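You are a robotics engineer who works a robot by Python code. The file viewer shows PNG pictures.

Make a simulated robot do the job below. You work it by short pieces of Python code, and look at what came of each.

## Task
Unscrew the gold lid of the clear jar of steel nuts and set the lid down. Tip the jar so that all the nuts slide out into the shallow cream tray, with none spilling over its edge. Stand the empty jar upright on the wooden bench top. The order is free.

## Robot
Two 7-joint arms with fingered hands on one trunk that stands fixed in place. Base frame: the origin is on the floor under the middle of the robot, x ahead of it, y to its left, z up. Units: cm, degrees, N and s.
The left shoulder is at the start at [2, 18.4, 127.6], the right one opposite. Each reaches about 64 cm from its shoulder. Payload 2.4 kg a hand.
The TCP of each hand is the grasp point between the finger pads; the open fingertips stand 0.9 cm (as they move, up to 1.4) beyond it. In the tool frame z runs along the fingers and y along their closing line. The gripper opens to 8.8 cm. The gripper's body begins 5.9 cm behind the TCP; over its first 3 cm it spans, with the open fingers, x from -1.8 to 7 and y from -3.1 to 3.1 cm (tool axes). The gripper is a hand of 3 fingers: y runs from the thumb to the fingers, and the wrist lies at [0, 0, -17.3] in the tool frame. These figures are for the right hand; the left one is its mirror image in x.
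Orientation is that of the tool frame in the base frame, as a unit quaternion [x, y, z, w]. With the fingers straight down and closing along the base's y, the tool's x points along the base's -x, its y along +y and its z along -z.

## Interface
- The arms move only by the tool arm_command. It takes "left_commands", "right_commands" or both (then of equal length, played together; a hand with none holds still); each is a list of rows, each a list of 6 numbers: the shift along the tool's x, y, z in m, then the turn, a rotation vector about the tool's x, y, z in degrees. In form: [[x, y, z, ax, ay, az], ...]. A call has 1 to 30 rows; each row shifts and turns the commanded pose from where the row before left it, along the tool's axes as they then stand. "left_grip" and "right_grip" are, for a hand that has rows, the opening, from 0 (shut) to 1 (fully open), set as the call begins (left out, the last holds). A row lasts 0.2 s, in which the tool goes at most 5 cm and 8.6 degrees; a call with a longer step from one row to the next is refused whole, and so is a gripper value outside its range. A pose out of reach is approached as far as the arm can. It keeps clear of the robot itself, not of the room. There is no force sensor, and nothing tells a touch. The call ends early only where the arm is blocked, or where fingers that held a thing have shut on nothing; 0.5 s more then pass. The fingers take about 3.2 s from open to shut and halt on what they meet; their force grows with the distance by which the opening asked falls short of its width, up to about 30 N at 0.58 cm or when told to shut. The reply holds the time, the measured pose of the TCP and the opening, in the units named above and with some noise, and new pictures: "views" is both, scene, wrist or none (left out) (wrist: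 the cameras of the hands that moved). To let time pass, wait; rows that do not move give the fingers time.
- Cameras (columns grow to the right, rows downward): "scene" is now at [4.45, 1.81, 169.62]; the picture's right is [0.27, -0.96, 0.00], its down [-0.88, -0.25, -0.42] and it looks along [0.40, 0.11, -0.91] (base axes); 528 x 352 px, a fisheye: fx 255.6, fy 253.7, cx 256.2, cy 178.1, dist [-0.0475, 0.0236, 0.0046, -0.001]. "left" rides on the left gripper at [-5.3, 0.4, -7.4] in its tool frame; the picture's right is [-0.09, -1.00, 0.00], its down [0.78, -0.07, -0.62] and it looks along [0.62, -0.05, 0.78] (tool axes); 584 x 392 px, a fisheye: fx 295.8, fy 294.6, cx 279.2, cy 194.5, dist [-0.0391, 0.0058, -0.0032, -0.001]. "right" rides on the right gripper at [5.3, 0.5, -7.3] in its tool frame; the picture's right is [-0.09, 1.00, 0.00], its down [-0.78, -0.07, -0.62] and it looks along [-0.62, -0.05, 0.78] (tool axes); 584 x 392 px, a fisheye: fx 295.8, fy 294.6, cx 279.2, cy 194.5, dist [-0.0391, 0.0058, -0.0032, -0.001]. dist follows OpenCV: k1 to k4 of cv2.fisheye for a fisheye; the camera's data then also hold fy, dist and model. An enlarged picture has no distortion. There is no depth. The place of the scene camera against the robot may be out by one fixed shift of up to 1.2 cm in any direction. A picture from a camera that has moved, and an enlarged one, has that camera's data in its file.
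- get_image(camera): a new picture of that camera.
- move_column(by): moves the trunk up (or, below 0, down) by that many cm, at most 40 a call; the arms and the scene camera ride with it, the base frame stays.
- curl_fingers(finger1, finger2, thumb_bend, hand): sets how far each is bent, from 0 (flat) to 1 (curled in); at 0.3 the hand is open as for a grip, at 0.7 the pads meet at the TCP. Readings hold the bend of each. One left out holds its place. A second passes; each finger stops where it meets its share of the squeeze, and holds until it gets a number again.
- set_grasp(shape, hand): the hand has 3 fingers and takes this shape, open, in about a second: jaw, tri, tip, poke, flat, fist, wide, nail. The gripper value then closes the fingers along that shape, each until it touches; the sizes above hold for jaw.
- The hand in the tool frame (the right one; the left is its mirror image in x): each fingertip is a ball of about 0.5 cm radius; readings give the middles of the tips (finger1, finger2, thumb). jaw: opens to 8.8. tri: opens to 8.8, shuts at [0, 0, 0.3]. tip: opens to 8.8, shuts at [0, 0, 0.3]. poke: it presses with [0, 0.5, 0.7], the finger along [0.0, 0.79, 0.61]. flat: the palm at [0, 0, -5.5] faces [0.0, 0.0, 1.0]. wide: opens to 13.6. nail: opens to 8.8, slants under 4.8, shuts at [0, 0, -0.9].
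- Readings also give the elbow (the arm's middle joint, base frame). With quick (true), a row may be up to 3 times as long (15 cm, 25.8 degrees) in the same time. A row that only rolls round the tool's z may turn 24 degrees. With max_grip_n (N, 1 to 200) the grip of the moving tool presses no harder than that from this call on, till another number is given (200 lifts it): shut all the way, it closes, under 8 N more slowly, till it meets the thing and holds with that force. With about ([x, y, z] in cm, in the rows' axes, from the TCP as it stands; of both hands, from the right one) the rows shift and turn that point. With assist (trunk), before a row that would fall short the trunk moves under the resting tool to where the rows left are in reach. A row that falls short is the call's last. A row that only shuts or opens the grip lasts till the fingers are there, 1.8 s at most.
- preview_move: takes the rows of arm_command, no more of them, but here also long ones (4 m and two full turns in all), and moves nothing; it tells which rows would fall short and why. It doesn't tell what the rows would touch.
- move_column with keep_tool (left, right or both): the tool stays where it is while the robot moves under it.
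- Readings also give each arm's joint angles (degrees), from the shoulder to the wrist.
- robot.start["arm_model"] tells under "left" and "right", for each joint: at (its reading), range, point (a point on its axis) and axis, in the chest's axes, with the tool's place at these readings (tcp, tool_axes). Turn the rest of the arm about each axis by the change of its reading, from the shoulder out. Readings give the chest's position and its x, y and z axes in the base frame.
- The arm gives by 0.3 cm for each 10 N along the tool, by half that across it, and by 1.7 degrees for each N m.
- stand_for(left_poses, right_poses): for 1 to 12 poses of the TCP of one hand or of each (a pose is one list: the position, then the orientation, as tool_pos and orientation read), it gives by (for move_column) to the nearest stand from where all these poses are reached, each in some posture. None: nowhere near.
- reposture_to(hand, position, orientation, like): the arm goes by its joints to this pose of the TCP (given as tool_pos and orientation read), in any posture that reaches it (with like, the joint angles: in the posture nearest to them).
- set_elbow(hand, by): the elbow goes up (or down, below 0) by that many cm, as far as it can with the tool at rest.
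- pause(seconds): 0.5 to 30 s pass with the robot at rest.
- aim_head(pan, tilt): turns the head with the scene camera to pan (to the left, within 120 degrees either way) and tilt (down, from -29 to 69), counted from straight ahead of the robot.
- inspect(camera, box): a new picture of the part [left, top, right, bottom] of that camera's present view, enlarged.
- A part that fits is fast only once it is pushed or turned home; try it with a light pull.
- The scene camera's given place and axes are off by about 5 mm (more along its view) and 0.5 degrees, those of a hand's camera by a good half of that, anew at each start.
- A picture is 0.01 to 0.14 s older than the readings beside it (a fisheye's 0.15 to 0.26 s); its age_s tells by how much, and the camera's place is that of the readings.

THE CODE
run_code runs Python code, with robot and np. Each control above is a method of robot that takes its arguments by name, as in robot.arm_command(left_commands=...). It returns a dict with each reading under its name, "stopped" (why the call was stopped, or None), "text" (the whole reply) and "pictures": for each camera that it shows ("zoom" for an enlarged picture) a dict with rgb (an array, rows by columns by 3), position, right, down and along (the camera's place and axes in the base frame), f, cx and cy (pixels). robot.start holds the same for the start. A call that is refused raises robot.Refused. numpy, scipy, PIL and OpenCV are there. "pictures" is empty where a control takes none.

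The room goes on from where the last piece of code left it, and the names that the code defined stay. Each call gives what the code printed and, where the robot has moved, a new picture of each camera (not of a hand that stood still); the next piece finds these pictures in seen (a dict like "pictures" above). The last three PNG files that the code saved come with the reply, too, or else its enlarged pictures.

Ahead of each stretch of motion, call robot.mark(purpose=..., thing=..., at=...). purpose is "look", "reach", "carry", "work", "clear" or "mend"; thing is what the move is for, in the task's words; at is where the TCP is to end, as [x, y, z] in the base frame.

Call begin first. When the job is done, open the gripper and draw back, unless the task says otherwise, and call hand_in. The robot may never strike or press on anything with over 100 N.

Request:
begin()

```text
The code runs in /workdir/runs/start0.
time_s: 0.0
left_tool_pos: [21.68, 24.39, 117.36]
left_orientation: [0.0, 1.0, 0.0, 0.0]
left_gripper_width: 8.78
left_shape: jaw
left_bend: [0.3, 0.3, 0.3]
left_fingertips: [[-0.77, 4.84, 0.3], [0.76, 4.99, 0.29], [0.08, -4.95, 0.26]]
left_joint angles: [169.3, -10.4, -23.2, 137.1, 22.0, -39.0, 51.1]
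left_elbow: [8.82, 15.33, 150.77]
right_tool_pos: [27.34, 4.17, 125.78]
right_orientation: [0.0, 1.0, -0.001, 0.001]
right_gripper_width: 8.82
right_shape: jaw
right_bend: [0.3, 0.3, 0.3]
right_fingertips: [[0.76, 4.88, 0.45], [-0.7, 4.97, 0.39], [0.02, -4.99, 0.3]]
right_joint angles: [149.0, -4.7, 56.3, 85.9, -24.1, -73.5, -29.8]
right_elbow: [15.33, -14.18, 147.1]
trunk travel left (down, up): [-48.9, 34.1]
chest position: [0.07, -0.03, 127.56]
chest axes: [[1.0, 0.0004, -0.0002], [-0.0004, 1.0, -0.0001], [0.0002, 0.0001, 1.0]]
head pan, tilt: [15.7, 65.4]
at 0 s; pictures: scene, right, left
```

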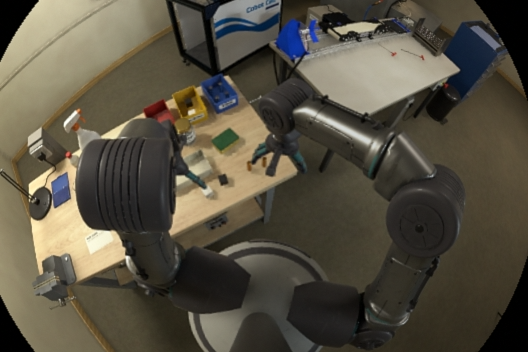

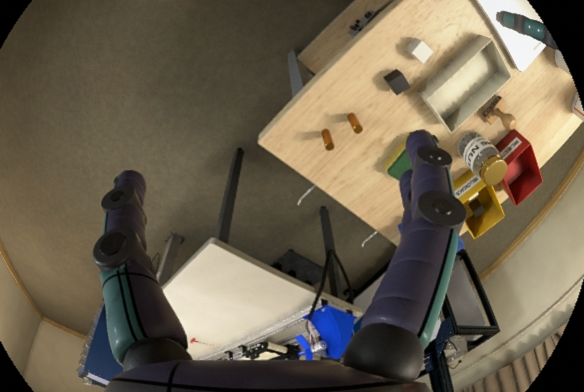

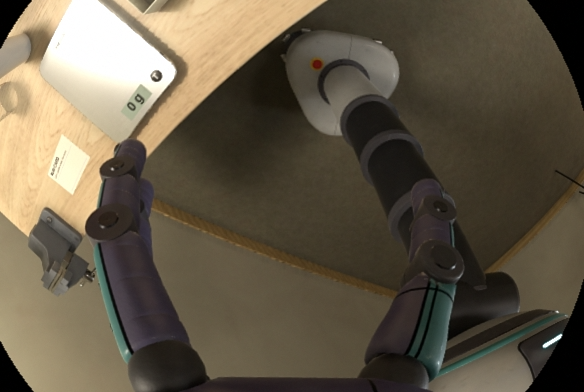

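```python
import json
print(robot.start.keys())
print(json.dumps(robot.start["arm_model"],default=lambda o:o.tolist()))
for k,p in robot.start["pictures"].items():
    print(k,{a:(b if a!='rgb' else b.shape) for a,b in p.items()})
r=robot.inspect(camera="scene",box=[130,70,300,210])
r2=robot.inspect(camera="right",box=[380,10,570,230])
print(r["text"]);print({a:(b if a!='rgb' else b.shape) for a,b in r["pictures"]["zoom"].items()})
Z0s=r["pictures"]["zoom"];Z0r=r2["pictures"]["zoom"]
```

```text
dict_keys(['stopped', 'text', 'time_s', 'left_tool_pos', 'left_orientation', 'left_gripper_width', 'left_shape', 'left_bend', 'left_fingertips', 'left_joint angles', 'left_elbow', 'right_tool_pos', 'right_orientation', 'right_gripper_width', 'right_shape', 'right_bend', 'right_fingertips', 'right_joint angles', 'right_elbow', 'trunk travel left (down, up)', 'chest position', 'chest axes', 'head pan, tilt', 'pictures', 'arm_model'])
{"left": {"at": [169.29, -10.35, -23.19, 137.15, 21.99, -38.96, 51.09], "range": [[-66.0, 170.0], [-23.0, 147.0], [-147.0, 147.0], [2.0, 144.0], [-164.0, 164.0], [-115.0, 115.0], [-172.0, 172.0]], "point": [[1.98, 12.31, 0.02], [1.98, 18.42, 0.02], [3.29, 17.13, 6.96], [8.75, 15.14, 22.88], [14.29, 18.36, 18.92], [21.64, 24.29, 7.24], [21.64, 24.29, 1.74]], "axis": [[0.0, -1.0, -0.0001], [-0.9826, 0.0, 0.1857], [-0.1827, 0.1797, -0.9666], [-0.3562, 0.9042, 0.2355], [-0.4893, -0.3952, 0.7774], [0.6284, -0.7779, 0.0001], [-0.0003, -0.0001, 1.0]], "slides": [false, false, false, false, false, false, false], "tcp": [21.64, 24.29, -10.07], "tool_axes": [[-1.0, -0.0004, -0.0003], [-0.0004, 1.0, 0.0001], [0.0003, 0.0001, -1.0]]}, "right": {"at": [149.0, -4.68, 56.29, 85.9, -24.06, -73.54, -29.8], "range": [[-66.0, 170.0], [-23.0, 147.0], [-147.0, 147.0], [2.0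, 144.0], [-164.0, 164.0], [-115.0, 115.0], [-172.0, 172.0]], "point": [[1.98, -12.33, 0.02], [1.98, -18.44, 0.02], [5.66, -17.85, 6.15], [15.41, -14.32, 19.56], [20.03, -8.37, 19.86], [27.18, 4.13, 15.63], [27.19, 4.13, 10.13]], "axis": [[0.0, -1.0, -0.0001], [0.8572, 0.0, -0.5149], [0.5132, 0.0816, 0.8544], [-0.7364, 0.5531, 0.3895], [0.4763, 0.8328, -0.282], [0.8683, -0.4961, 0.0017], [0.0022, 0.0004, -1.0]], "slides": [false, false, false, false, false, false, false], "tcp": [27.22, 4.14, -1.68], "tool_axes": [[-1.0, -0.0011, -0.0022], [-0.0011, 1.0, 0.0004], [0.0022, 0.0004, -1.0]]}}
scene {'position': array([  4.45,   1.81, 169.62]), 'right': array([ 0.2703, -0.9628,  0.    ]), 'down': array([-0.8757, -0.2459, -0.4155]), 'along': array([ 0.4   ,  0.1123, -0.9096]), 'f': 255.6, 'cx': 256.2, 'cy': 178.1, 'fy': 253.7, 'dist': array([-0.0475,  0.0236,  0.0046, -0.001 ]), 'model': 'fisheye', 'age_s': 0.214, 'rgb': (352, 528, 3)}
right {'position': array([ 21.78,   4.63, 133.16]), 'right': array([0.0821, 0.9966, 0.0017]), 'down': array([ 0.7796, -0.0653,  0.6229]), 'along': array([ 0.6208, -0.0498, -0.7824]), 'f': 295.8, 'cx': 279.2, 'cy': 194.5, 'fy': 294.6, 'dist': array([-0.0391,  0.0058, -0.0032, -0.001 ]), 'model': 'fisheye', 'age_s': 0.206, 'rgb': (392, 584, 3)}
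left {'position': array([ 27.09,  24.68, 124.71]), 'right': array([ 8.470e-02, -9.964e-01, -3.000e-04]), 'down': array([-0.7799, -0.0665,  0.6224]), 'along': array([-0.6201, -0.0525, -0.7827]), 'f': 295.8, 'cx': 279.2, 'cy': 194.5, 'fy': 294.6, 'dist': array([-0.0391,  0.0058, -0.0032, -0.001 ]), 'model': 'fisheye', 'age_s': 0.171, 'rgb': (392, 584, 3)}
2.66 times; it has an f, cx and cy of its own
{'position': array([  4.45,   1.81, 169.62]), 'right': array([ 0.2703, -0.9628,  0.    ]), 'down': array([-0.8757, -0.2459, -0.4155]), 'along': array([ 0.4   ,  0.1123, -0.9096]), 'f': 679.4, 'cx': 401.2, 'cy': 389.7, 'age_s': 0.214, 'rgb': (528, 528, 3)}
at 0 s; pictures: 002_zoom.png, 003_zoom.png
```

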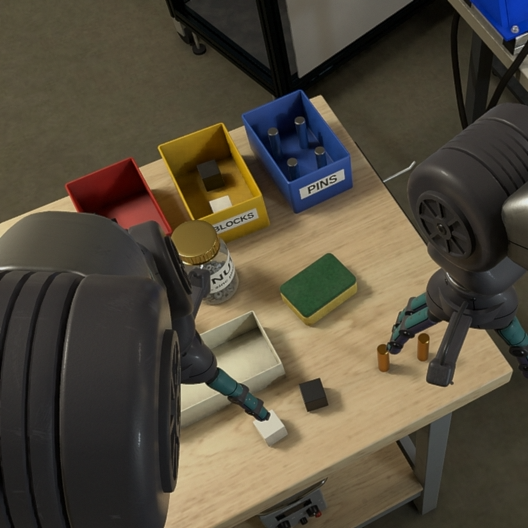

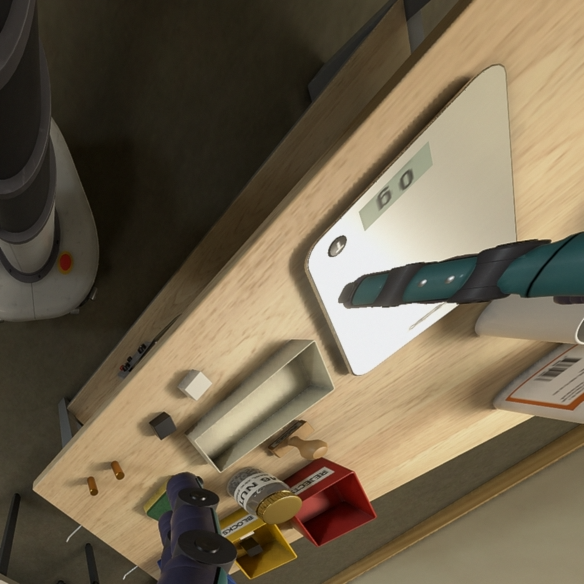

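```python
import cv2
from PIL import Image
from scipy.spatial.transform import Rotation as Rot
np.set_printoptions(precision=2,suppress=True)
def ray(p,u,v):
    if p.get('model')=='fisheye':
        K=np.array([[p['f'],0,p['cx']],[0,p['fy'],p['cy']],[0,0,1]])
        xd=(u-p['cx'])/p['f']; yd=(v-p['cy'])/p['fy']; td=np.hypot(xd,yd); t=td;k=p['dist']
        for i in range(30): t=td/(1+k[0]*t**2+k[1]*t**4+k[2]*t**6+k[3]*t**8)
        d=np.array([np.sin(t)*xd/max(td,1e-9),np.sin(t)*yd/max(td,1e-9),np.cos(t)])
    else:
        d=np.array([(u-p['cx'])/p['f'],(v-p['cy'])/p['f'],1.])
    w=d[0]*np.array(p['right'])+d[1]*np.array(p['down'])+d[2]*np.array(p['along'])
    return np.array(p['position'],float),w/np.linalg.norm(w)
def proj(p,X):
    X=np.atleast_2d(np.array(X,float))-p['position']
    x=X@p['right'];y=X@p['down'];z=X@p['along']
    if p.get('model')=='fisheye':
        r=np.hypot(x,y);t=np.arctan2(r,z);k=p['dist'];td=t*(1+k[0]*t**2+k[1]*t**4+k[2]*t**6+k[3]*t**8)
        return np.stack([p['cx']+p['f']*td*x/r,p['cy']+p['fy']*td*y/r],1)
    return np.stack([p['cx']+p['f']*x/z,p['cy']+p['f']*y/z],1)
def onz(p,u,v,z):
    o,d=ray(p,u,v);return o+d*(z-o[2])/d[2]
def tri(*obs):
    A=np.zeros((3,3));b=np.zeros(3);rs=[ray(*o) for o in obs]
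    for o,d in rs:
        M=np.eye(3)-np.outer(d,d);A+=M;b+=M@o
    X=np.linalg.solve(A,b)
    return X,[round(float(np.linalg.norm(np.cross(X-o,d))),2) for o,d in rs]
def zoom(cam,box):
    return robot.inspect(camera=cam,box=box)["pictures"]["zoom"]
def save(p,name,s=1):
    im=p['rgb'] if isinstance(p,dict) else p
    if s!=1: im=cv2.resize(im,None,fx=s,fy=s,interpolation=cv2.INTER_CUBIC)
    Image.fromarray(im).save(name)
S0=robot.start["pictures"]
Za=zoom("scene",[165,110,235,180])
Zb=zoom("right",[440,115,520,195])
Zc=zoom("right",[410,35,510,135])
for z in (Za,Zb,Zc): print(z['f'],z['cx'],z['cy'],z['rgb'].shape)
```

```text
1742.9 673.0 510.1 (528, 528, 3)
1076.4 -659.7 496.8 (584, 584, 3)
774.7 -376.5 710.9 (584, 584, 3)
at 0 s; pictures: 004_zoom.png, 005_zoom.png, 006_zoom.png
```

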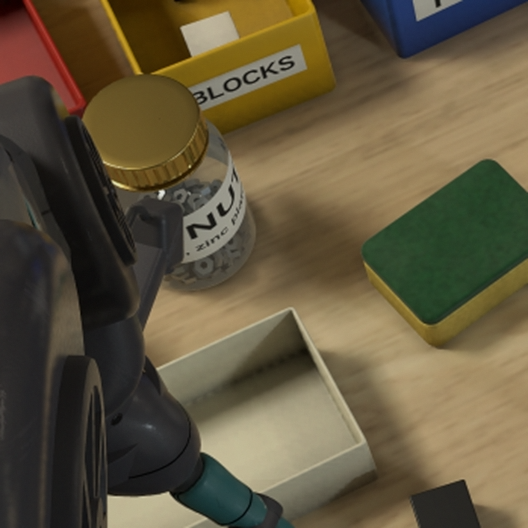

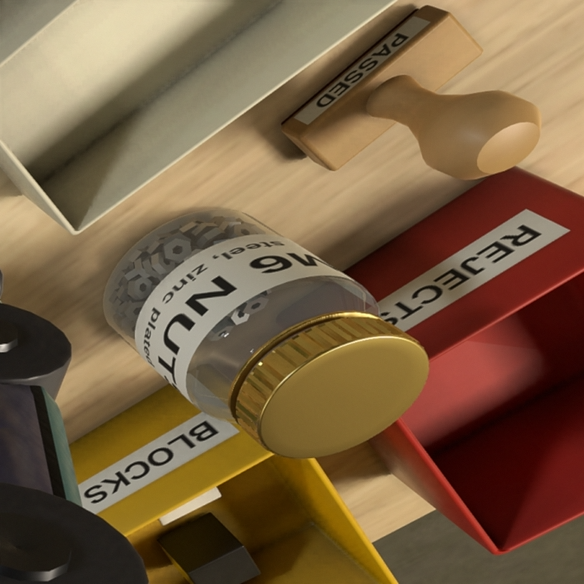

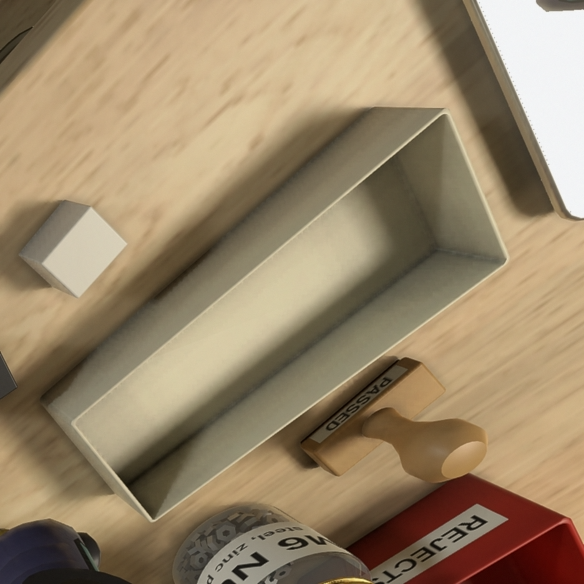

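```python
print('lid',tri((Za,143,120),(Zb,346,396)))
print('tray FR',tri((Za,292,309),(Zb,75,232)))
print('tray NR',tri((Za,365,443),(Zc,74,424)))
print('tray NR bot',tri((Za,376,474),(Zc,42,400)))
print('table corner',tri((Z0s,511,378),(Z0r,33,487)))
print('dowel',tri((Z0s,383,348),(Z0r,94,493)),tri((Z0s,424,337),(Z0r,118,475)),tri((Z0s,383,348),(Z0r,118,475)),tri((Z0s,424,337),(Z0r,94,493)))
def ortho(p,z,x0,x1,y0,y1,s=10,grid=10):
    xs=np.arange(x1,x0,-1/s);ys=np.arange(y1,y0,-1/s)
    X,Y=np.meshgrid(xs,ys,indexing='ij')
    P=np.stack([X.ravel(),Y.ravel(),np.full(X.size,z)],1)
    uv=proj(p,P).astype(np.float32)
    im=cv2.remap(p['rgb'],uv[:,0].reshape(X.shape),uv[:,1].reshape(X.shape),cv2.INTER_CUBIC)
    im=np.ascontiguousarray(im)
    for x in range(int(np.ceil(x0/grid)*grid),int(x1)+1,grid):
        r=int((x1-x)*s);cv2.line(im,(0,r),(im.shape[1],r),(0,255,255),1);cv2.putText(im,f"x{x}",(2,r-2),0,0.4,(255,0,0),1)
    for y in range(int(np.ceil(y0/grid)*grid),int(y1)+1,grid):
        c=int((y1-y)*s);cv2.line(im,(c,0),(c,im.shape[0]),(0,255,255),1);cv2.putText(im,f"y{y}",(c+2,12),0,0.4,(255,0,0),1)
    return im
```

```text
lid (array([48.96, 42.31, 97.69]), [0.65, 0.65])
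tray FR (array([43.9 , 33.52, 91.61]), [0.5, 0.5])
tray NR (array([37.12, 26.66, 93.19]), [0.32, 0.32])
tray NR bot (array([37.1 , 26.64, 89.51]), [0.42, 0.42])
table corner (array([52.41, -2.31, 74.96]), [0.15, 0.15])
dowel (array([ 19.66,   5.56, 138.12]), [1.75, 1.75]) (array([ 24.52,   5.85, 130.26]), [1.21, 1.21]) (array([42.31, 14.93, 93.24]), [0.64, 0.64]) (array([48.95, 11.44, 86.89]), [0.52, 0.52])
at 0 s; pictures: none, as the robot has not moved
```

```python
Zd=zoom("left",[105,0,205,100])
Ze=zoom("right",[470,0,570,100])
save(S0['right'],'a.png',2)
save(Zd,'b.png');save(Ze,'c.png')
```

```text
at 0 s; pictures: a.png, b.png, c.png
```

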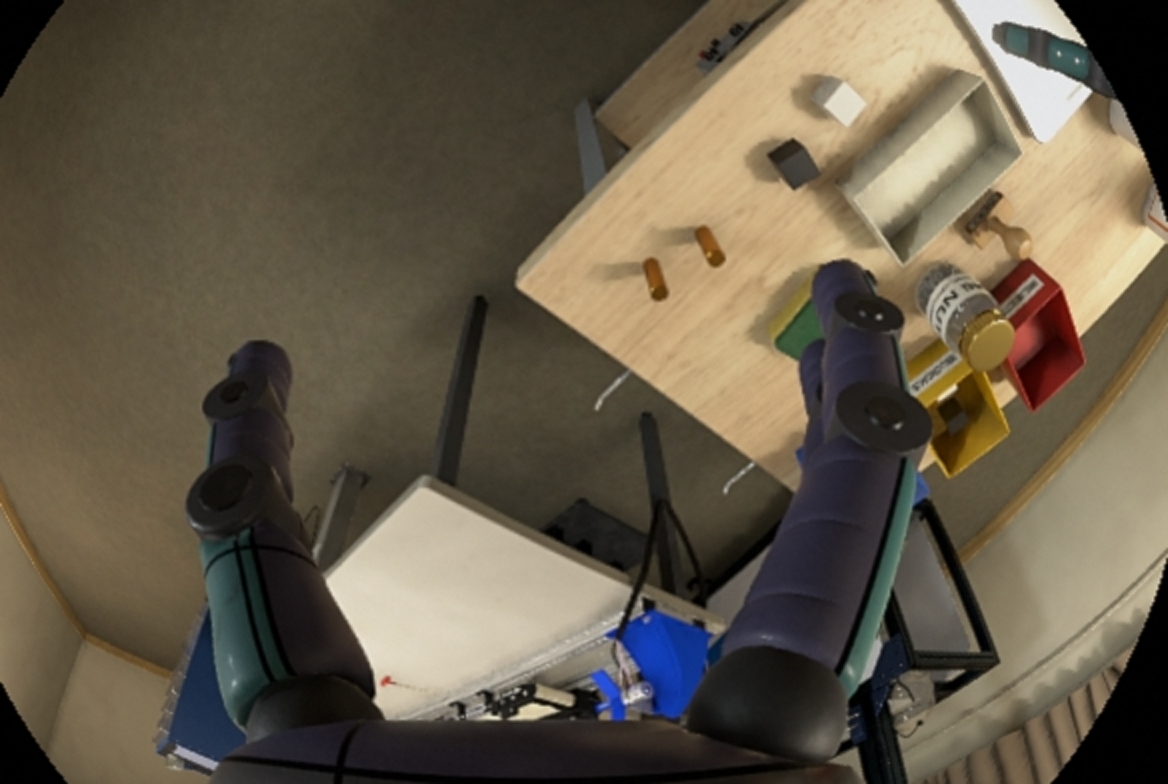

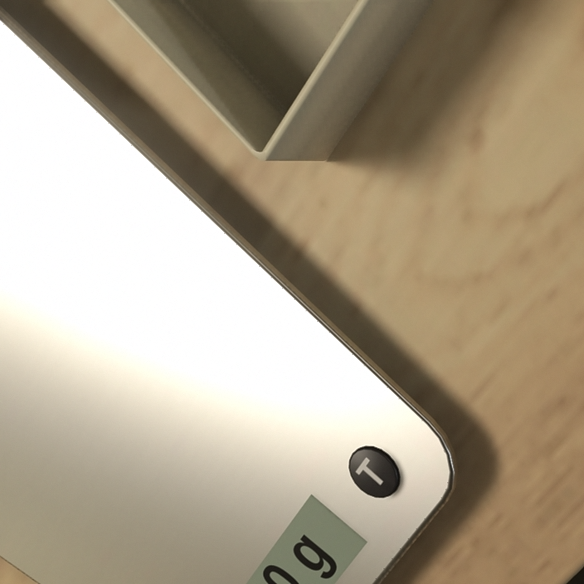

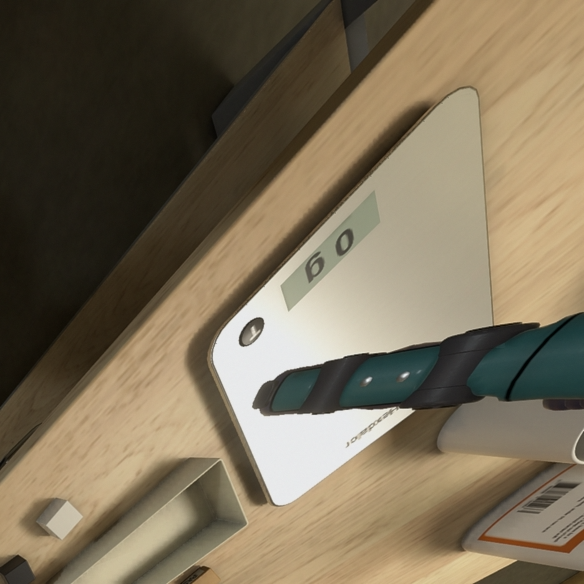

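```python
print('tray NL',tri((Zd,262,156),(Zc,446,111)))
print('tray NL bot',tri((Zd,328,160),(Zc,373,108)))
print('T',tri((Zd,373,471),(Ze,252,332)))
print('disp',tri((Zd,311,494),(Ze,290,310)),tri((Zd,366,543),(Ze,280,287)))
for z in (85,):
    save(ortho(S0['right'],z,-10,90,-10,100,8),'a.png')
    save(ortho(S0['scene'],z,-10,90,-10,100,8),'b.png')
    save(ortho(S0['left'],z,-10,90,-10,100,8),'c.png')
```

```text
tray NL (array([25.58, 41.11, 89.53]), [0.21, 0.21])
tray NL bot (array([25.5 , 40.82, 85.59]), [0.22, 0.22])
T (array([16.28, 40.89, 86.78]), [0.2, 0.2])
disp (array([15.17, 43.51, 86.68]), [0.23, 0.23]) (array([13.64, 41.65, 86.86]), [0.12, 0.12])
at 0 s; pictures: a.png, b.png, c.png
```

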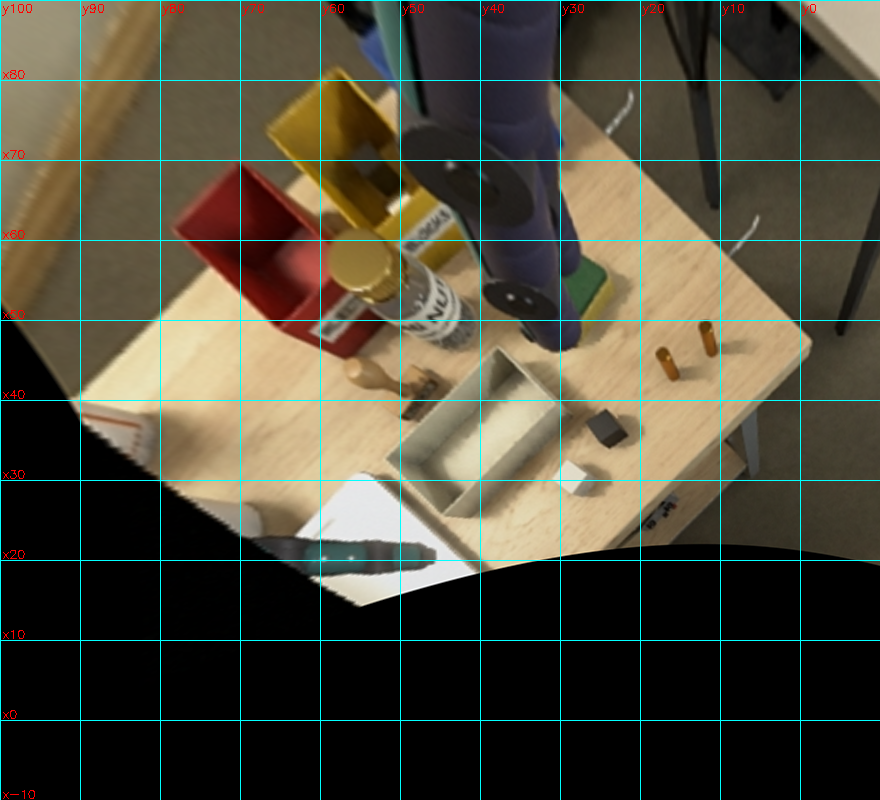

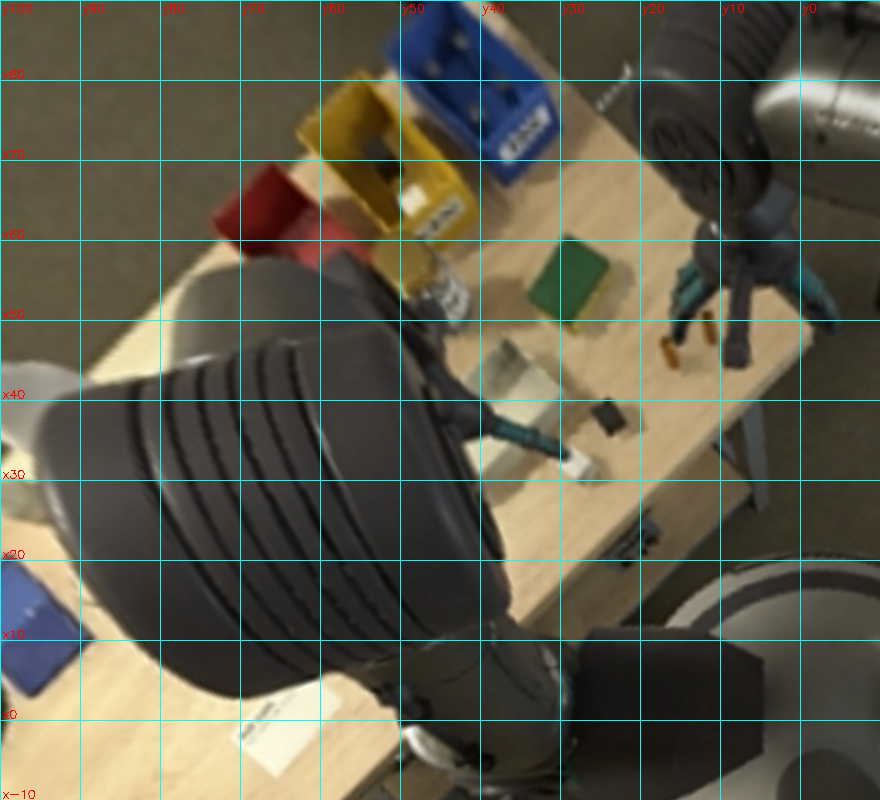

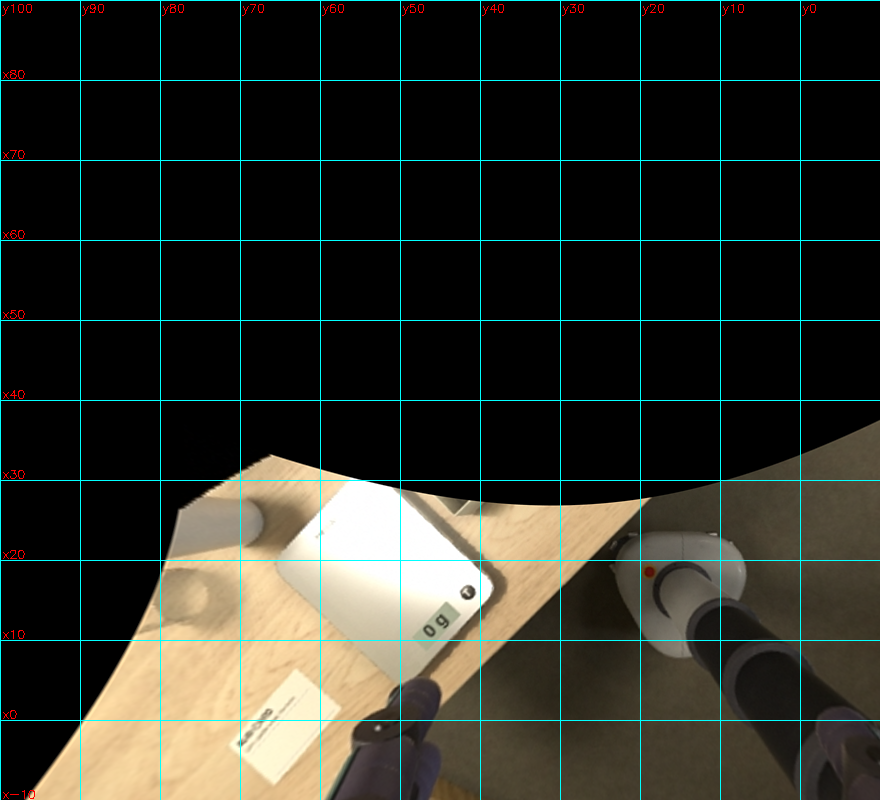

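```python
ZB=85.5
def circ(c,r,z,n=90):
    a=np.linspace(0,2*np.pi,n);return np.stack([c[0]+r*np.cos(a),c[1]+r*np.sin(a),np.full(n,z)],1)
def draw(p,curves,s=1,col=(0,255,0)):
    im=cv2.resize(p['rgb'],None,fx=s,fy=s,interpolation=cv2.INTER_CUBIC).copy()
    for c in curves:
        uv=(proj(p,c)+0.5)*s-0.5
        if len(uv)==1: cv2.circle(im,tuple(int(round(x)) for x in uv[0]),3,(255,0,0),-1)
        else: cv2.polylines(im,[np.round(uv*16).astype(np.int32)],False,col,1,cv2.LINE_AA,4)
    return im
from scipy.optimize import least_squares
def fitc(p,pts,z):
    P=np.array([onz(p,u,v,z)[:2] for u,v in pts])
    f=least_squares(lambda q:np.linalg.norm(P-q[:2],axis=1)-q[2],[*P.mean(0),3]);return f.x,np.abs(f.fun).max()
lidb=[(261,425),(272,448),(305,458),(350,447),(400,415),(428,372),(418,345),(385,335),(340,346),(290,378)]
lida=[(84,118),(100,90),(143,73),(185,88),(201,120),(185,152),(143,168),(103,157)]
for z in (95.5,96,96.5,97,97.5): print(z,fitc(Zb,lidb,z),fitc(Za,lida,z))
print('base',fitc(Zb,[(104,305),(110,275),(135,243),(170,217),(205,207),(240,211)],ZB+.3),fitc(Za,[(170,287),(195,292),(225,283),(247,262),(257,238)],ZB+.3))
for n,uv in dict(NL=(446,111),FL=(509,261),FR=(153,520),NR=(73,424)).items(): print(n,onz(Zc,*uv,89.5))
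print('stamp top',onz(Zb,508,147,92.5),'base',onz(Zb,283,125,87.3),onz(Zb,333,170,87.3),onz(Zb,482,50,87.3))
print('red bin corners',onz(Zb,516,167,ZB),[onz(Zb,498,553,z) for z in (92,93,94)])
print('yellow bin',onz(Za,335,87,ZB),onz(Za,225,133,ZB))
Zh=zoom("scene",[235,75,345,185])
save(Zh,'a.png')
Zi=zoom("right",[255,60,415,190]);save(Zi,'b.png')
```

```text
95.5 (array([49.96, 44.41,  3.02]), np.float64(0.043339117251735004)) (array([51.06, 43.61,  3.04]), np.float64(0.16788009801296777))
96 (array([49.58, 43.89,  2.98]), np.float64(0.04276371740087992)) (array([50.75, 43.33,  3.02]), np.float64(0.16674760946270384))
96.5 (array([49.21, 43.36,  2.94]), np.float64(0.042188317519218366)) (array([50.44, 43.04,  3.  ]), np.float64(0.1656151209329222))
97 (array([48.84, 42.83,  2.9 ]), np.float64(0.041612917657114945)) (array([50.12, 42.76,  2.98]), np.float64(0.16448263242743133))
97.5 (array([48.46, 42.3 ,  2.86]), np.float64(0.04103751779540055)) (array([49.81, 42.48,  2.96]), np.float64(0.1633501438982634))
base (array([48.99, 43.25,  3.41]), np.float64(0.05769879822269042)) (array([50.18, 42.71,  3.31]), np.float64(0.06877192181267233))
NL [25.38 41.23 89.5 ]
FL [31.79 47.72 89.5 ]
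FR [44.42 34.87 89.5 ]
NR [38.16 28.47 89.5 ]
stamp top [40.66 48.17 92.5 ] base [41.27 43.56 87.3 ] [43.52 46.67 87.3 ] [38.74 50.28 87.3 ]
red bin corners [44.92 56.58 85.5 ] [array([63.04, 60.68, 92.  ]), array([62.03, 59.32, 93.  ]), array([61.03, 57.96, 94.  ])]
yellow bin [62.71 39.12 85.5 ] [57.81 44.19 85.5 ]
at 0 s; pictures: a.png, b.png
```

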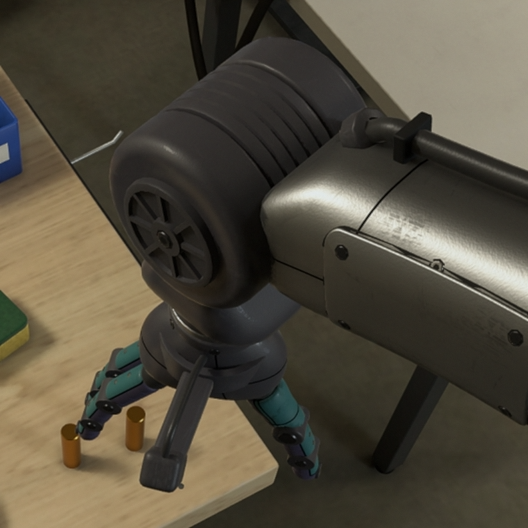

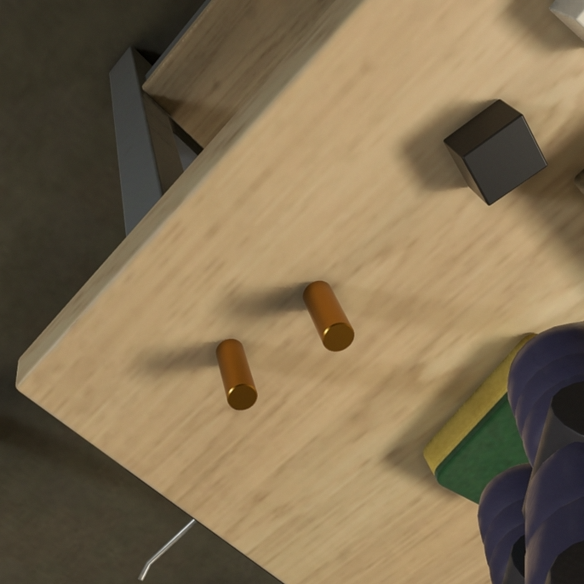

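```python
AM=robot.start["arm_model"]
def fk(side,q,cz=127.56,full=False):
    m=AM[side];R=np.eye(3);t=np.zeros(3);pts=[];axs=[]
    for i in range(7):
        p=np.array(m['point'][i]);a=np.array(m['axis'][i]);a=a/np.linalg.norm(a)
        pts.append(R@p+t);axs.append(R@a)
        th=np.radians(q[i]-m['at'][i]);K=np.array([[0,-a[2],a[1]],[a[2],0,-a[0]],[-a[1],a[0],0]])
        Ri=np.eye(3)+np.sin(th)*K+(1-np.cos(th))*K@K
        t=t+R@(p-Ri@p);R=R@Ri
    c=np.array([0.05,0,cz])
    P=R@np.array(m['tcp'])+t+c;Rt=R@np.array(m['tool_axes']).T
    if full: return P,Rt,np.array(pts)+c,np.array(axs)
    return P,Rt
st=robot.start
P,R,pts,axs=fk('right',st['right_joint angles'],full=True)
print(P,pts)
def circ3(c,ax,r,n=60):
    ax=ax/np.linalg.norm(ax);e=np.cross(ax,[0.3,0.5,0.81]);e/=np.linalg.norm(e);f=np.cross(ax,e);a=np.linspace(0,2*np.pi,n)
    return c+r*(np.outer(np.cos(a),e)+np.outer(np.sin(a),f))
off=np.array([0.9,-0.3,0])
cur=[circ3(pts[5]+axs[5]*s+off,axs[5],3.3) for s in (-3,3)]
cur+=[circ3(P+R[:,2]*z+off,R[:,2],2.9) for z in (-10.5,-13)]
cur+=[(P+R@np.array(v)+off)[None] for v in ([5.3,.5,-7.3],[.8,4.9,.3],[0,-5,.3],[0,3.1,-7],[0,-3.1,-7])]+[(pts[5]+axs[5]*s+off)[None] for s in(-3.7,)]
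save(draw(Zh,cur,2),'a.png')
J=np.array([49.12,43.3])
cur=[circ(J,3.45,ZB+.3),circ(J,3.45,ZB+7.8),circ(J,3.05,ZB+9.6),circ(J,2.95,ZB+11.05)]
save(draw(Zb,cur,2),'b.png')
save(draw(Za,[c+[1.25,-.35,0] for c in cur],2),'c.png')
print('dowels',onz(Zi,317,293,ZB),onz(Zi,230,350,ZB),[onz(Zi,338,336,z) for z in (88.5,89,89.5)])
print('black',[onz(Zi,*p,88) for p in [(464,160),(522,115),(547,164),(490,204)]])
print('white',[onz(Zc,*p,88) for p in [(38,265),(93,207),(127,243),(78,297)]])
print('edge',onz(Zi,18,388,ZB),onz(Zi,365,0,ZB),onz(Zi,280,582,ZB))
```

```text
[ 27.28   4.15 125.87] [[  2.03 -12.33 127.58]
 [  2.03 -18.44 127.58]
 [  5.71 -17.85 133.71]
 [ 15.46 -14.31 147.12]
 [ 20.08  -8.36 147.42]
 [ 27.22   4.14 143.18]
 [ 27.24   4.14 137.68]]
dowels [42.96 15.83 85.5 ] [45.97 11.18 85.5 ] [array([44.11, 16.41, 88.5 ]), array([43.86, 16.28, 89.  ]), array([43.61, 16.15, 89.5 ])]
black [array([35.81, 21.64, 88.  ]), array([34.02, 23.94, 88.  ]), array([36.31, 25.58, 88.  ]), array([37.99, 23.26, 88.  ])]
white [array([30.34, 25.27, 88.  ]), array([28.  , 27.34, 88.  ]), array([29.71, 29.5 , 88.  ]), array([32.01, 27.72, 88.  ])]
edge [47.37 -1.1  85.5 ] [29.2  16.92 85.5 ] [63.65 14.91 85.5 ]
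at 0 s; pictures: a.png, b.png, c.png
```

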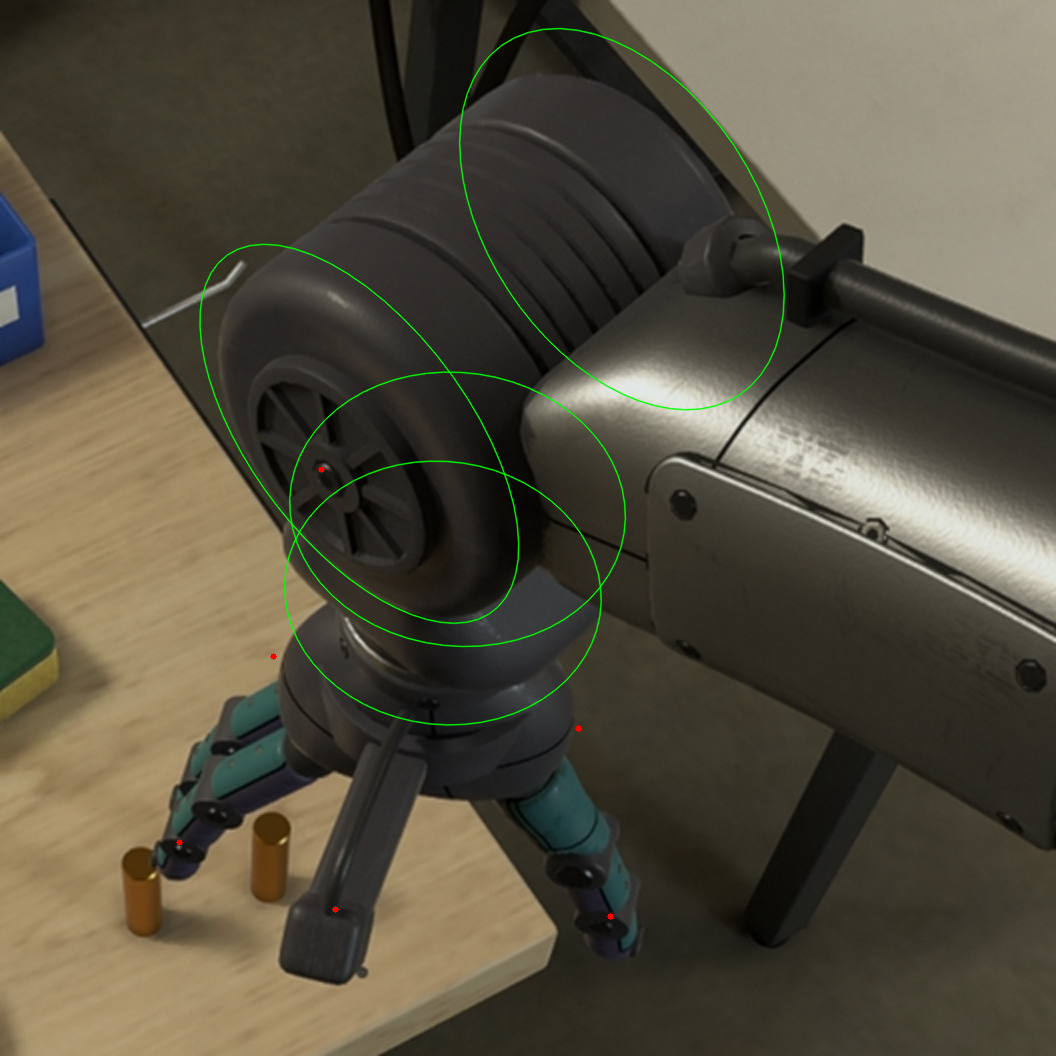

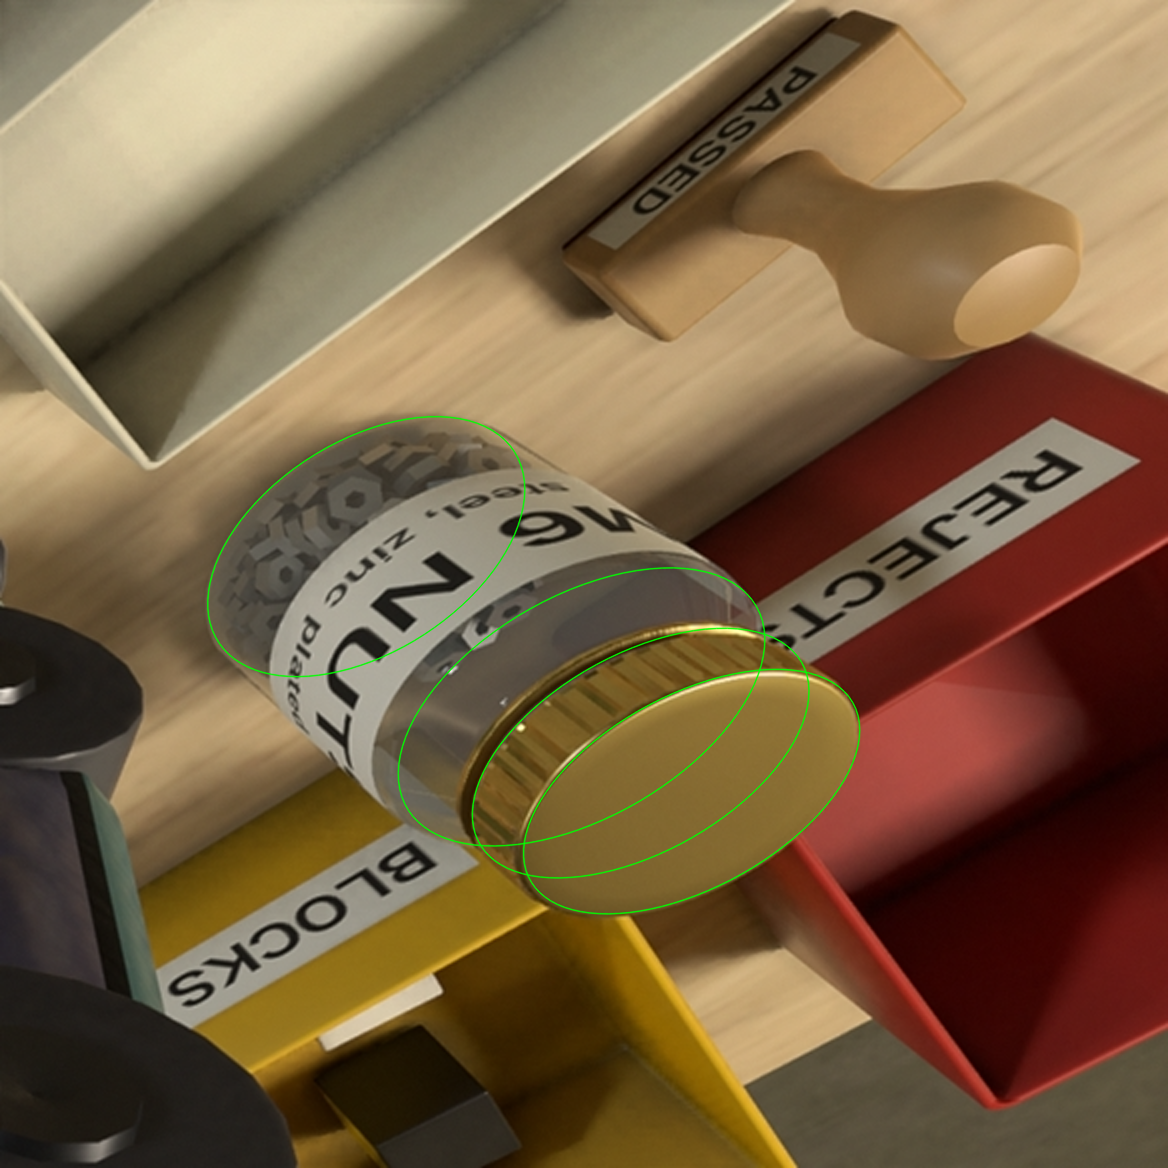

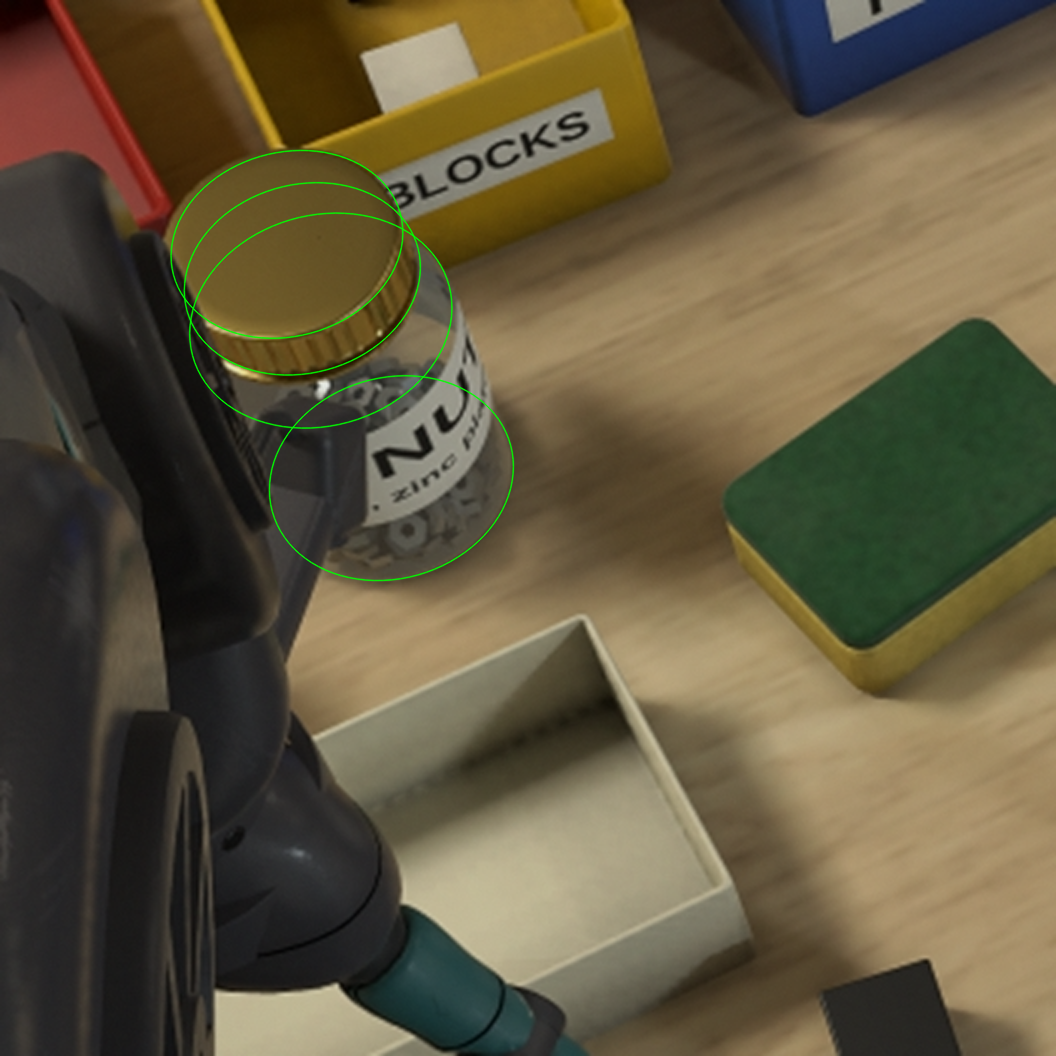

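```python
U=np.array([1,1,0])/2**.5;W=np.array([-1,1,0])/2**.5;EZ=np.array([0,0,1.])
def rv(ax,deg): 
    ax=np.array(ax,float);return Rot.from_rotvec(ax/np.linalg.norm(ax)*np.radians(deg)).as_matrix()
def Rside(az,pitch):
    a,p=np.radians([az,pitch]);z=np.array([np.cos(a)*np.cos(p),np.sin(a)*np.cos(p),-np.sin(p)]);y=np.array([-np.sin(a),np.cos(a),0]);return np.stack([np.cross(y,z),y,z],1)
def Rdown(camaz):
    a=np.radians(camaz);x=np.array([np.cos(a),np.sin(a),0]);z=-EZ;return np.stack([x,np.cross(z,x),z],1)
def ik(side,P,R,cz,q0,ez=None):
    rg=np.array(AM[side]['range'])
    def f(q):
        p,r,pts,_=fk(side,q,cz,True)
        e=[*(p-P),*(20*Rot.from_matrix(r.T@R).as_rotvec()),*(0.0005*(q-q0))]
        if ez is not None: e.append(0.1*(pts[3][2]-ez))
        return e
    s=least_squares(f,np.clip(q0,rg[:,0]+.01,rg[:,1]-.01),bounds=(rg[:,0],rg[:,1]))
    p,r,pts,ax=fk(side,s.x,cz,True)
    return s.x,np.linalg.norm(s.fun[:6]),pts[3],pts[5],ax[5]
for q4 in (2,10,20,30,40,144):
    _,_,pts,_=fk('right',[90,0,0,q4,0,0,0],full=True);print(q4,np.linalg.norm(pts[5]-pts[1]))
PG=np.array([*J,ZB+6.4]);RG=Rside(45,10)
np.set_printoptions(precision=1,suppress=True,linewidth=200)
for ez in (94,98,102,106,110,112):
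    for q0 in ([60,50,-60,70,0,0,0],[60,50,-60,70,150,0,-100],[150,10,-20,70,20,30,50]):
        q,e,el,wr,a6=ik('left',PG,RG,108,np.array(q0,float),ez);print(ez,q,round(e,2),el,a6)
r=robot.preview_move(left_commands=[[-0.1,0.05,0,0,-40,0]]);print(r)
r=robot.get_image(camera='scene');print(r.keys(),r['text'])
```

```text
2 46.08751128582316
10 46.28403594130417
20 46.21308386708835
30 45.790977223573236
40 45.02094406555449
144 19.266362178702106
94 [ 70.  -17.3 -88.8  75.5  22.1  15.  172. ] 0.12 [24.2 13.8 99.9] [-0.  -0.2 -1. ]
94 [  51.   -12.4 -120.4   75.8  149.4  -17.5   72.4] 0.0 [21.4 15.5 94.1] [ 0.7 -0.6  0.3]
94 [ 70.  -17.3 -88.8  75.5  22.1  15.  172. ] 0.12 [24.2 13.8 99.9] [-0.  -0.2 -1. ]
98 [ 70.4 -17.3 -88.4  75.7  21.6  15.2 172. ] 0.04 [ 24.3  13.8 100. ] [-0.  -0.2 -1. ]
98 [  57.7  -15.4 -109.1   75.7  164.   -14.5   47.5] 0.05 [22.5 14.5 96.1] [ 0.6 -0.4  0.7]
98 [ 70.4 -17.3 -88.4  75.7  21.6  15.2 172. ] 0.04 [ 24.3  13.8 100. ] [-0.  -0.2 -1. ]
102 [ 76.6 -16.6 -78.6  75.8  32.3  18.1 152.8] 0.0 [ 24.9  14.  102. ] [ 0.2 -0.4 -0.9]
102 [  58.4  -15.6 -108.2   75.6  164.   -14.2   46.5] 0.14 [22.7 14.4 96.3] [ 0.6 -0.4  0.7]
102 [ 76.6 -16.6 -78.6  75.8  32.3  18.1 152.8] 0.0 [ 24.9  14.  102. ] [ 0.2 -0.4 -0.9]
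106 [ 88.4 -12.1 -58.7  75.8  42.3  26.4 124.7] 0.0 [ 25.8  15.6 106. ] [ 0.5 -0.7 -0.6]
106 [  59.2  -15.8 -107.3   75.4  164.   -14.    45.5] 0.23 [22.8 14.3 96.5] [ 0.6 -0.4  0.7]
106 [ 88.5 -12.1 -58.6  75.8  42.3  26.4 124.6] 0.0 [ 25.8  15.6 106. ] [ 0.5 -0.7 -0.6]
110 [ 99.8  -1.7 -36.1  75.8  41.9  37.6 101.5] 0.0 [ 26.   19.2 110. ] [ 0.7 -0.7 -0.2]
110 [  59.9  -15.9 -106.4   75.3  164.   -13.8   44.6] 0.33 [22.9 14.3 96.8] [ 0.6 -0.4  0.7]
110 [ 99.8  -1.7 -36.1  75.8  41.9  37.6 101.4] 0.0 [ 26.   19.3 110. ] [ 0.7 -0.7 -0.2]
112 [105.8   9.9 -18.5  75.8  36.8  46.6  85.2] 0.0 [ 25.2  23.4 112. ] [ 0.7 -0.7  0.1]
112 [  60.2  -16.  -106.    75.2  164.   -13.7   44.1] 0.37 [23.  14.2 96.9] [ 0.6 -0.4  0.7]
112 [105.8   9.9 -18.6  75.8  36.8  46.6  85.2] 0.0 [ 25.2  23.4 112. ] [ 0.7 -0.7  0.1]
{'stopped': None, 'text': 'every row is in reach\nleft fingertips at the last pose, as now bent (base frame): [[32.5, 34.2, 117.8], [31.2, 34.2, 116.7], [31.9, 24.3, 117.3]]', 'every row is in reach': '', 'left fingertips at the last pose, as now bent (base frame)': [[32.5, 34.2, 117.8], [31.2, 34.2, 116.7], [31.9, 24.3, 117.3]], 'pictures': {}}
dict_keys(['stopped', 'text', 'taken', 'pictures']) taken
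at 0 s; pictures: scene
```

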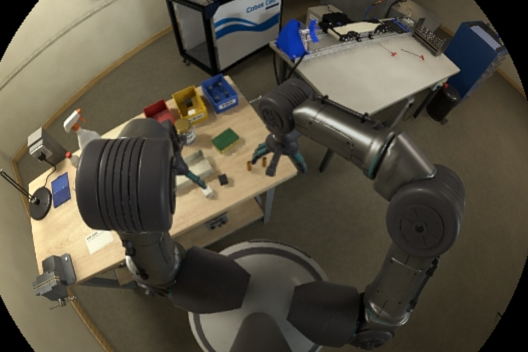

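```python
def rod(a,th):
    K=np.array([[0,-a[2],a[1]],[a[2],0,-a[0]],[-a[1],a[0],0]]);return np.eye(3)+np.sin(th)*K+(1-np.cos(th))*K@K
ZERO={s:fk(s,np.zeros(7),0,True) for s in('left','right')}
for s in ZERO: print(s,ZERO[s][0],np.round(ZERO[s][1],2).tolist(),np.round(ZERO[s][2],2).tolist(),np.round(ZERO[s][3],2).tolist())
def solve3(axs,M):
    # rotations about three given axis-aligned axes
    idx=[int(np.argmax(np.abs(a))) for a in axs];sg=np.array([np.sign(a[i]) for a,i in zip(axs,idx)])
    seq=''.join('XYZ'[i] for i in idx);e=Rot.from_matrix(M).as_euler(seq,degrees=True)
    e2=np.array([e[0]+180,-e[1] if idx[0]==idx[2] else 180-e[1],e[2]+180])
    return [((x*sg+180)%360-180) for x in (e,e2)]
def aik(side,P,R,cz,sw):
    # sw: 0 elbow down, 90 outward, 180 up
    P0,R0,pts,ax=ZERO[side];S=pts[1]+[0,0,cz];Wr=P-17.31*R[:,2];v=Wr-S;L=np.linalg.norm(v)
    q4s=np.radians(np.linspace(12.5,144,200));e0=pts[3]-pts[1];f0=pts[5]-pts[3]
    if side not in aik.c: aik.c[side]=np.array([np.linalg.norm(e0+rod(ax[3],t)@f0) for t in q4s])
    Ls=aik.c[side]
    if L>Ls[0] or L<Ls[-1]: return []
    q4=np.interp(L,Ls[::-1],q4s[::-1]);w0=e0+rod(ax[3],q4)@f0;n0=w0/np.linalg.norm(w0);m0=e0-n0*(e0@n0);m0/=np.linalg.norm(m0)
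    n=v/L;dn=-EZ+n*n[2];dn/=np.linalg.norm(dn);out=np.cross(n,dn)*(1 if side=='left' else -1)
    m=dn*np.cos(np.radians(sw))+out*np.sin(np.radians(sw))
    Rs=np.stack([n,m,np.cross(n,m)],1)@np.stack([n0,m0,np.cross(n0,m0)],1).T
    Rw=(Rs@rod(ax[3],q4)).T@R@R0.T;rg=np.array(AM[side]['range']);o=[]
    for a in solve3(ax[:3],Rs):
        for b in solve3(ax[4:],Rw):
            q=np.array([*a,np.degrees(q4),*b])
            if (q>=rg[:,0]).all() and (q<=rg[:,1]).all(): o.append((q,S+Rs@e0))
    return o
def show(side,P,R,cz,sws=range(0,210,30)):
    for sw in sws:
        for q,el in aik(side,np.array(P,float),R,cz,sw): print('  ',sw,q,el,round(np.linalg.norm(fk(side,q,cz)[0]-P),2))
print('grasp');show('left',PG,RG,108)
print('hold');show('left',[37,0,100],Rside(-35,10),108)
TC=np.array([34.95,38.1,ZB])
for ph in (0,90,160,-90,-160):
    print('pour',ph);show('left',TC+np.sign(ph)*6*W+[0,0,10.5],rv(U,ph)@RG,108,(60,90,120))
```

```text
left [  2.   18.4 -63.3] [[-0.0, 1.0, 0.0], [1.0, 0.0, 0.0], [0.0, 0.0, -1.0]] [[2.03, 12.31, 0.02], [2.03, 18.42, 0.02], [2.03, 18.42, -7.16], [-0.59, 18.43, -23.9], [2.04, 18.43, -30.96], [2.03, 18.43, -45.98], [2.03, 18.43, -51.48]] [[0.0, -1.0, -0.0], [1.0, 0.0, 0.0], [-0.0, -0.0, 1.0], [-0.0, 1.0, 0.0], [-0.0, -0.0, 1.0], [0.0, -1.0, -0.0], [-0.0, -0.0, 1.0]]
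right [  2.  -18.4 -63.3] [[-0.0, 1.0, 0.0], [1.0, 0.0, 0.0], [0.0, 0.0, -1.0]] [[2.03, -12.33, 0.02], [2.03, -18.44, 0.02], [2.03, -18.43, -7.16], [-0.58, -18.44, -23.9], [2.04, -18.43, -30.98], [2.04, -18.43, -45.98], [2.04, -18.42, -51.48]] [[0.0, -1.0, -0.0], [-1.0, -0.0, -0.0], [0.0, 0.0, -1.0], [-0.0, 1.0, 0.0], [0.0, 0.0, -1.0], [-0.0, -1.0, -0.0], [0.0, 0.0, -1.0]]
grasp
Traceback (most recent call last):
  File "code9", line 32, in <module>
    print('grasp');show('left',PG,RG,108)
                   ~~~~^^^^^^^^^^^^^^^^^^
  File "code9", line 31, in show
    for q,el in aik(side,np.array(P,float),R,cz,sw): print('  ',sw,q,el,round(np.linalg.norm(fk(side,q,cz)[0]-P),2))
                ~~~^^^^^^^^^^^^^^^^^^^^^^^^^^^^^^^^
  File "code9", line 16, in aik
    if side not in aik.c: aik.c[side]=np.array([np.linalg.norm(e0+rod(ax[3],t)@f0) for t in q4s])
                   ^^^^^
AttributeError: 'function' object has no attribute 'c'
at 0 s; pictures: none, as the robot has not moved
```

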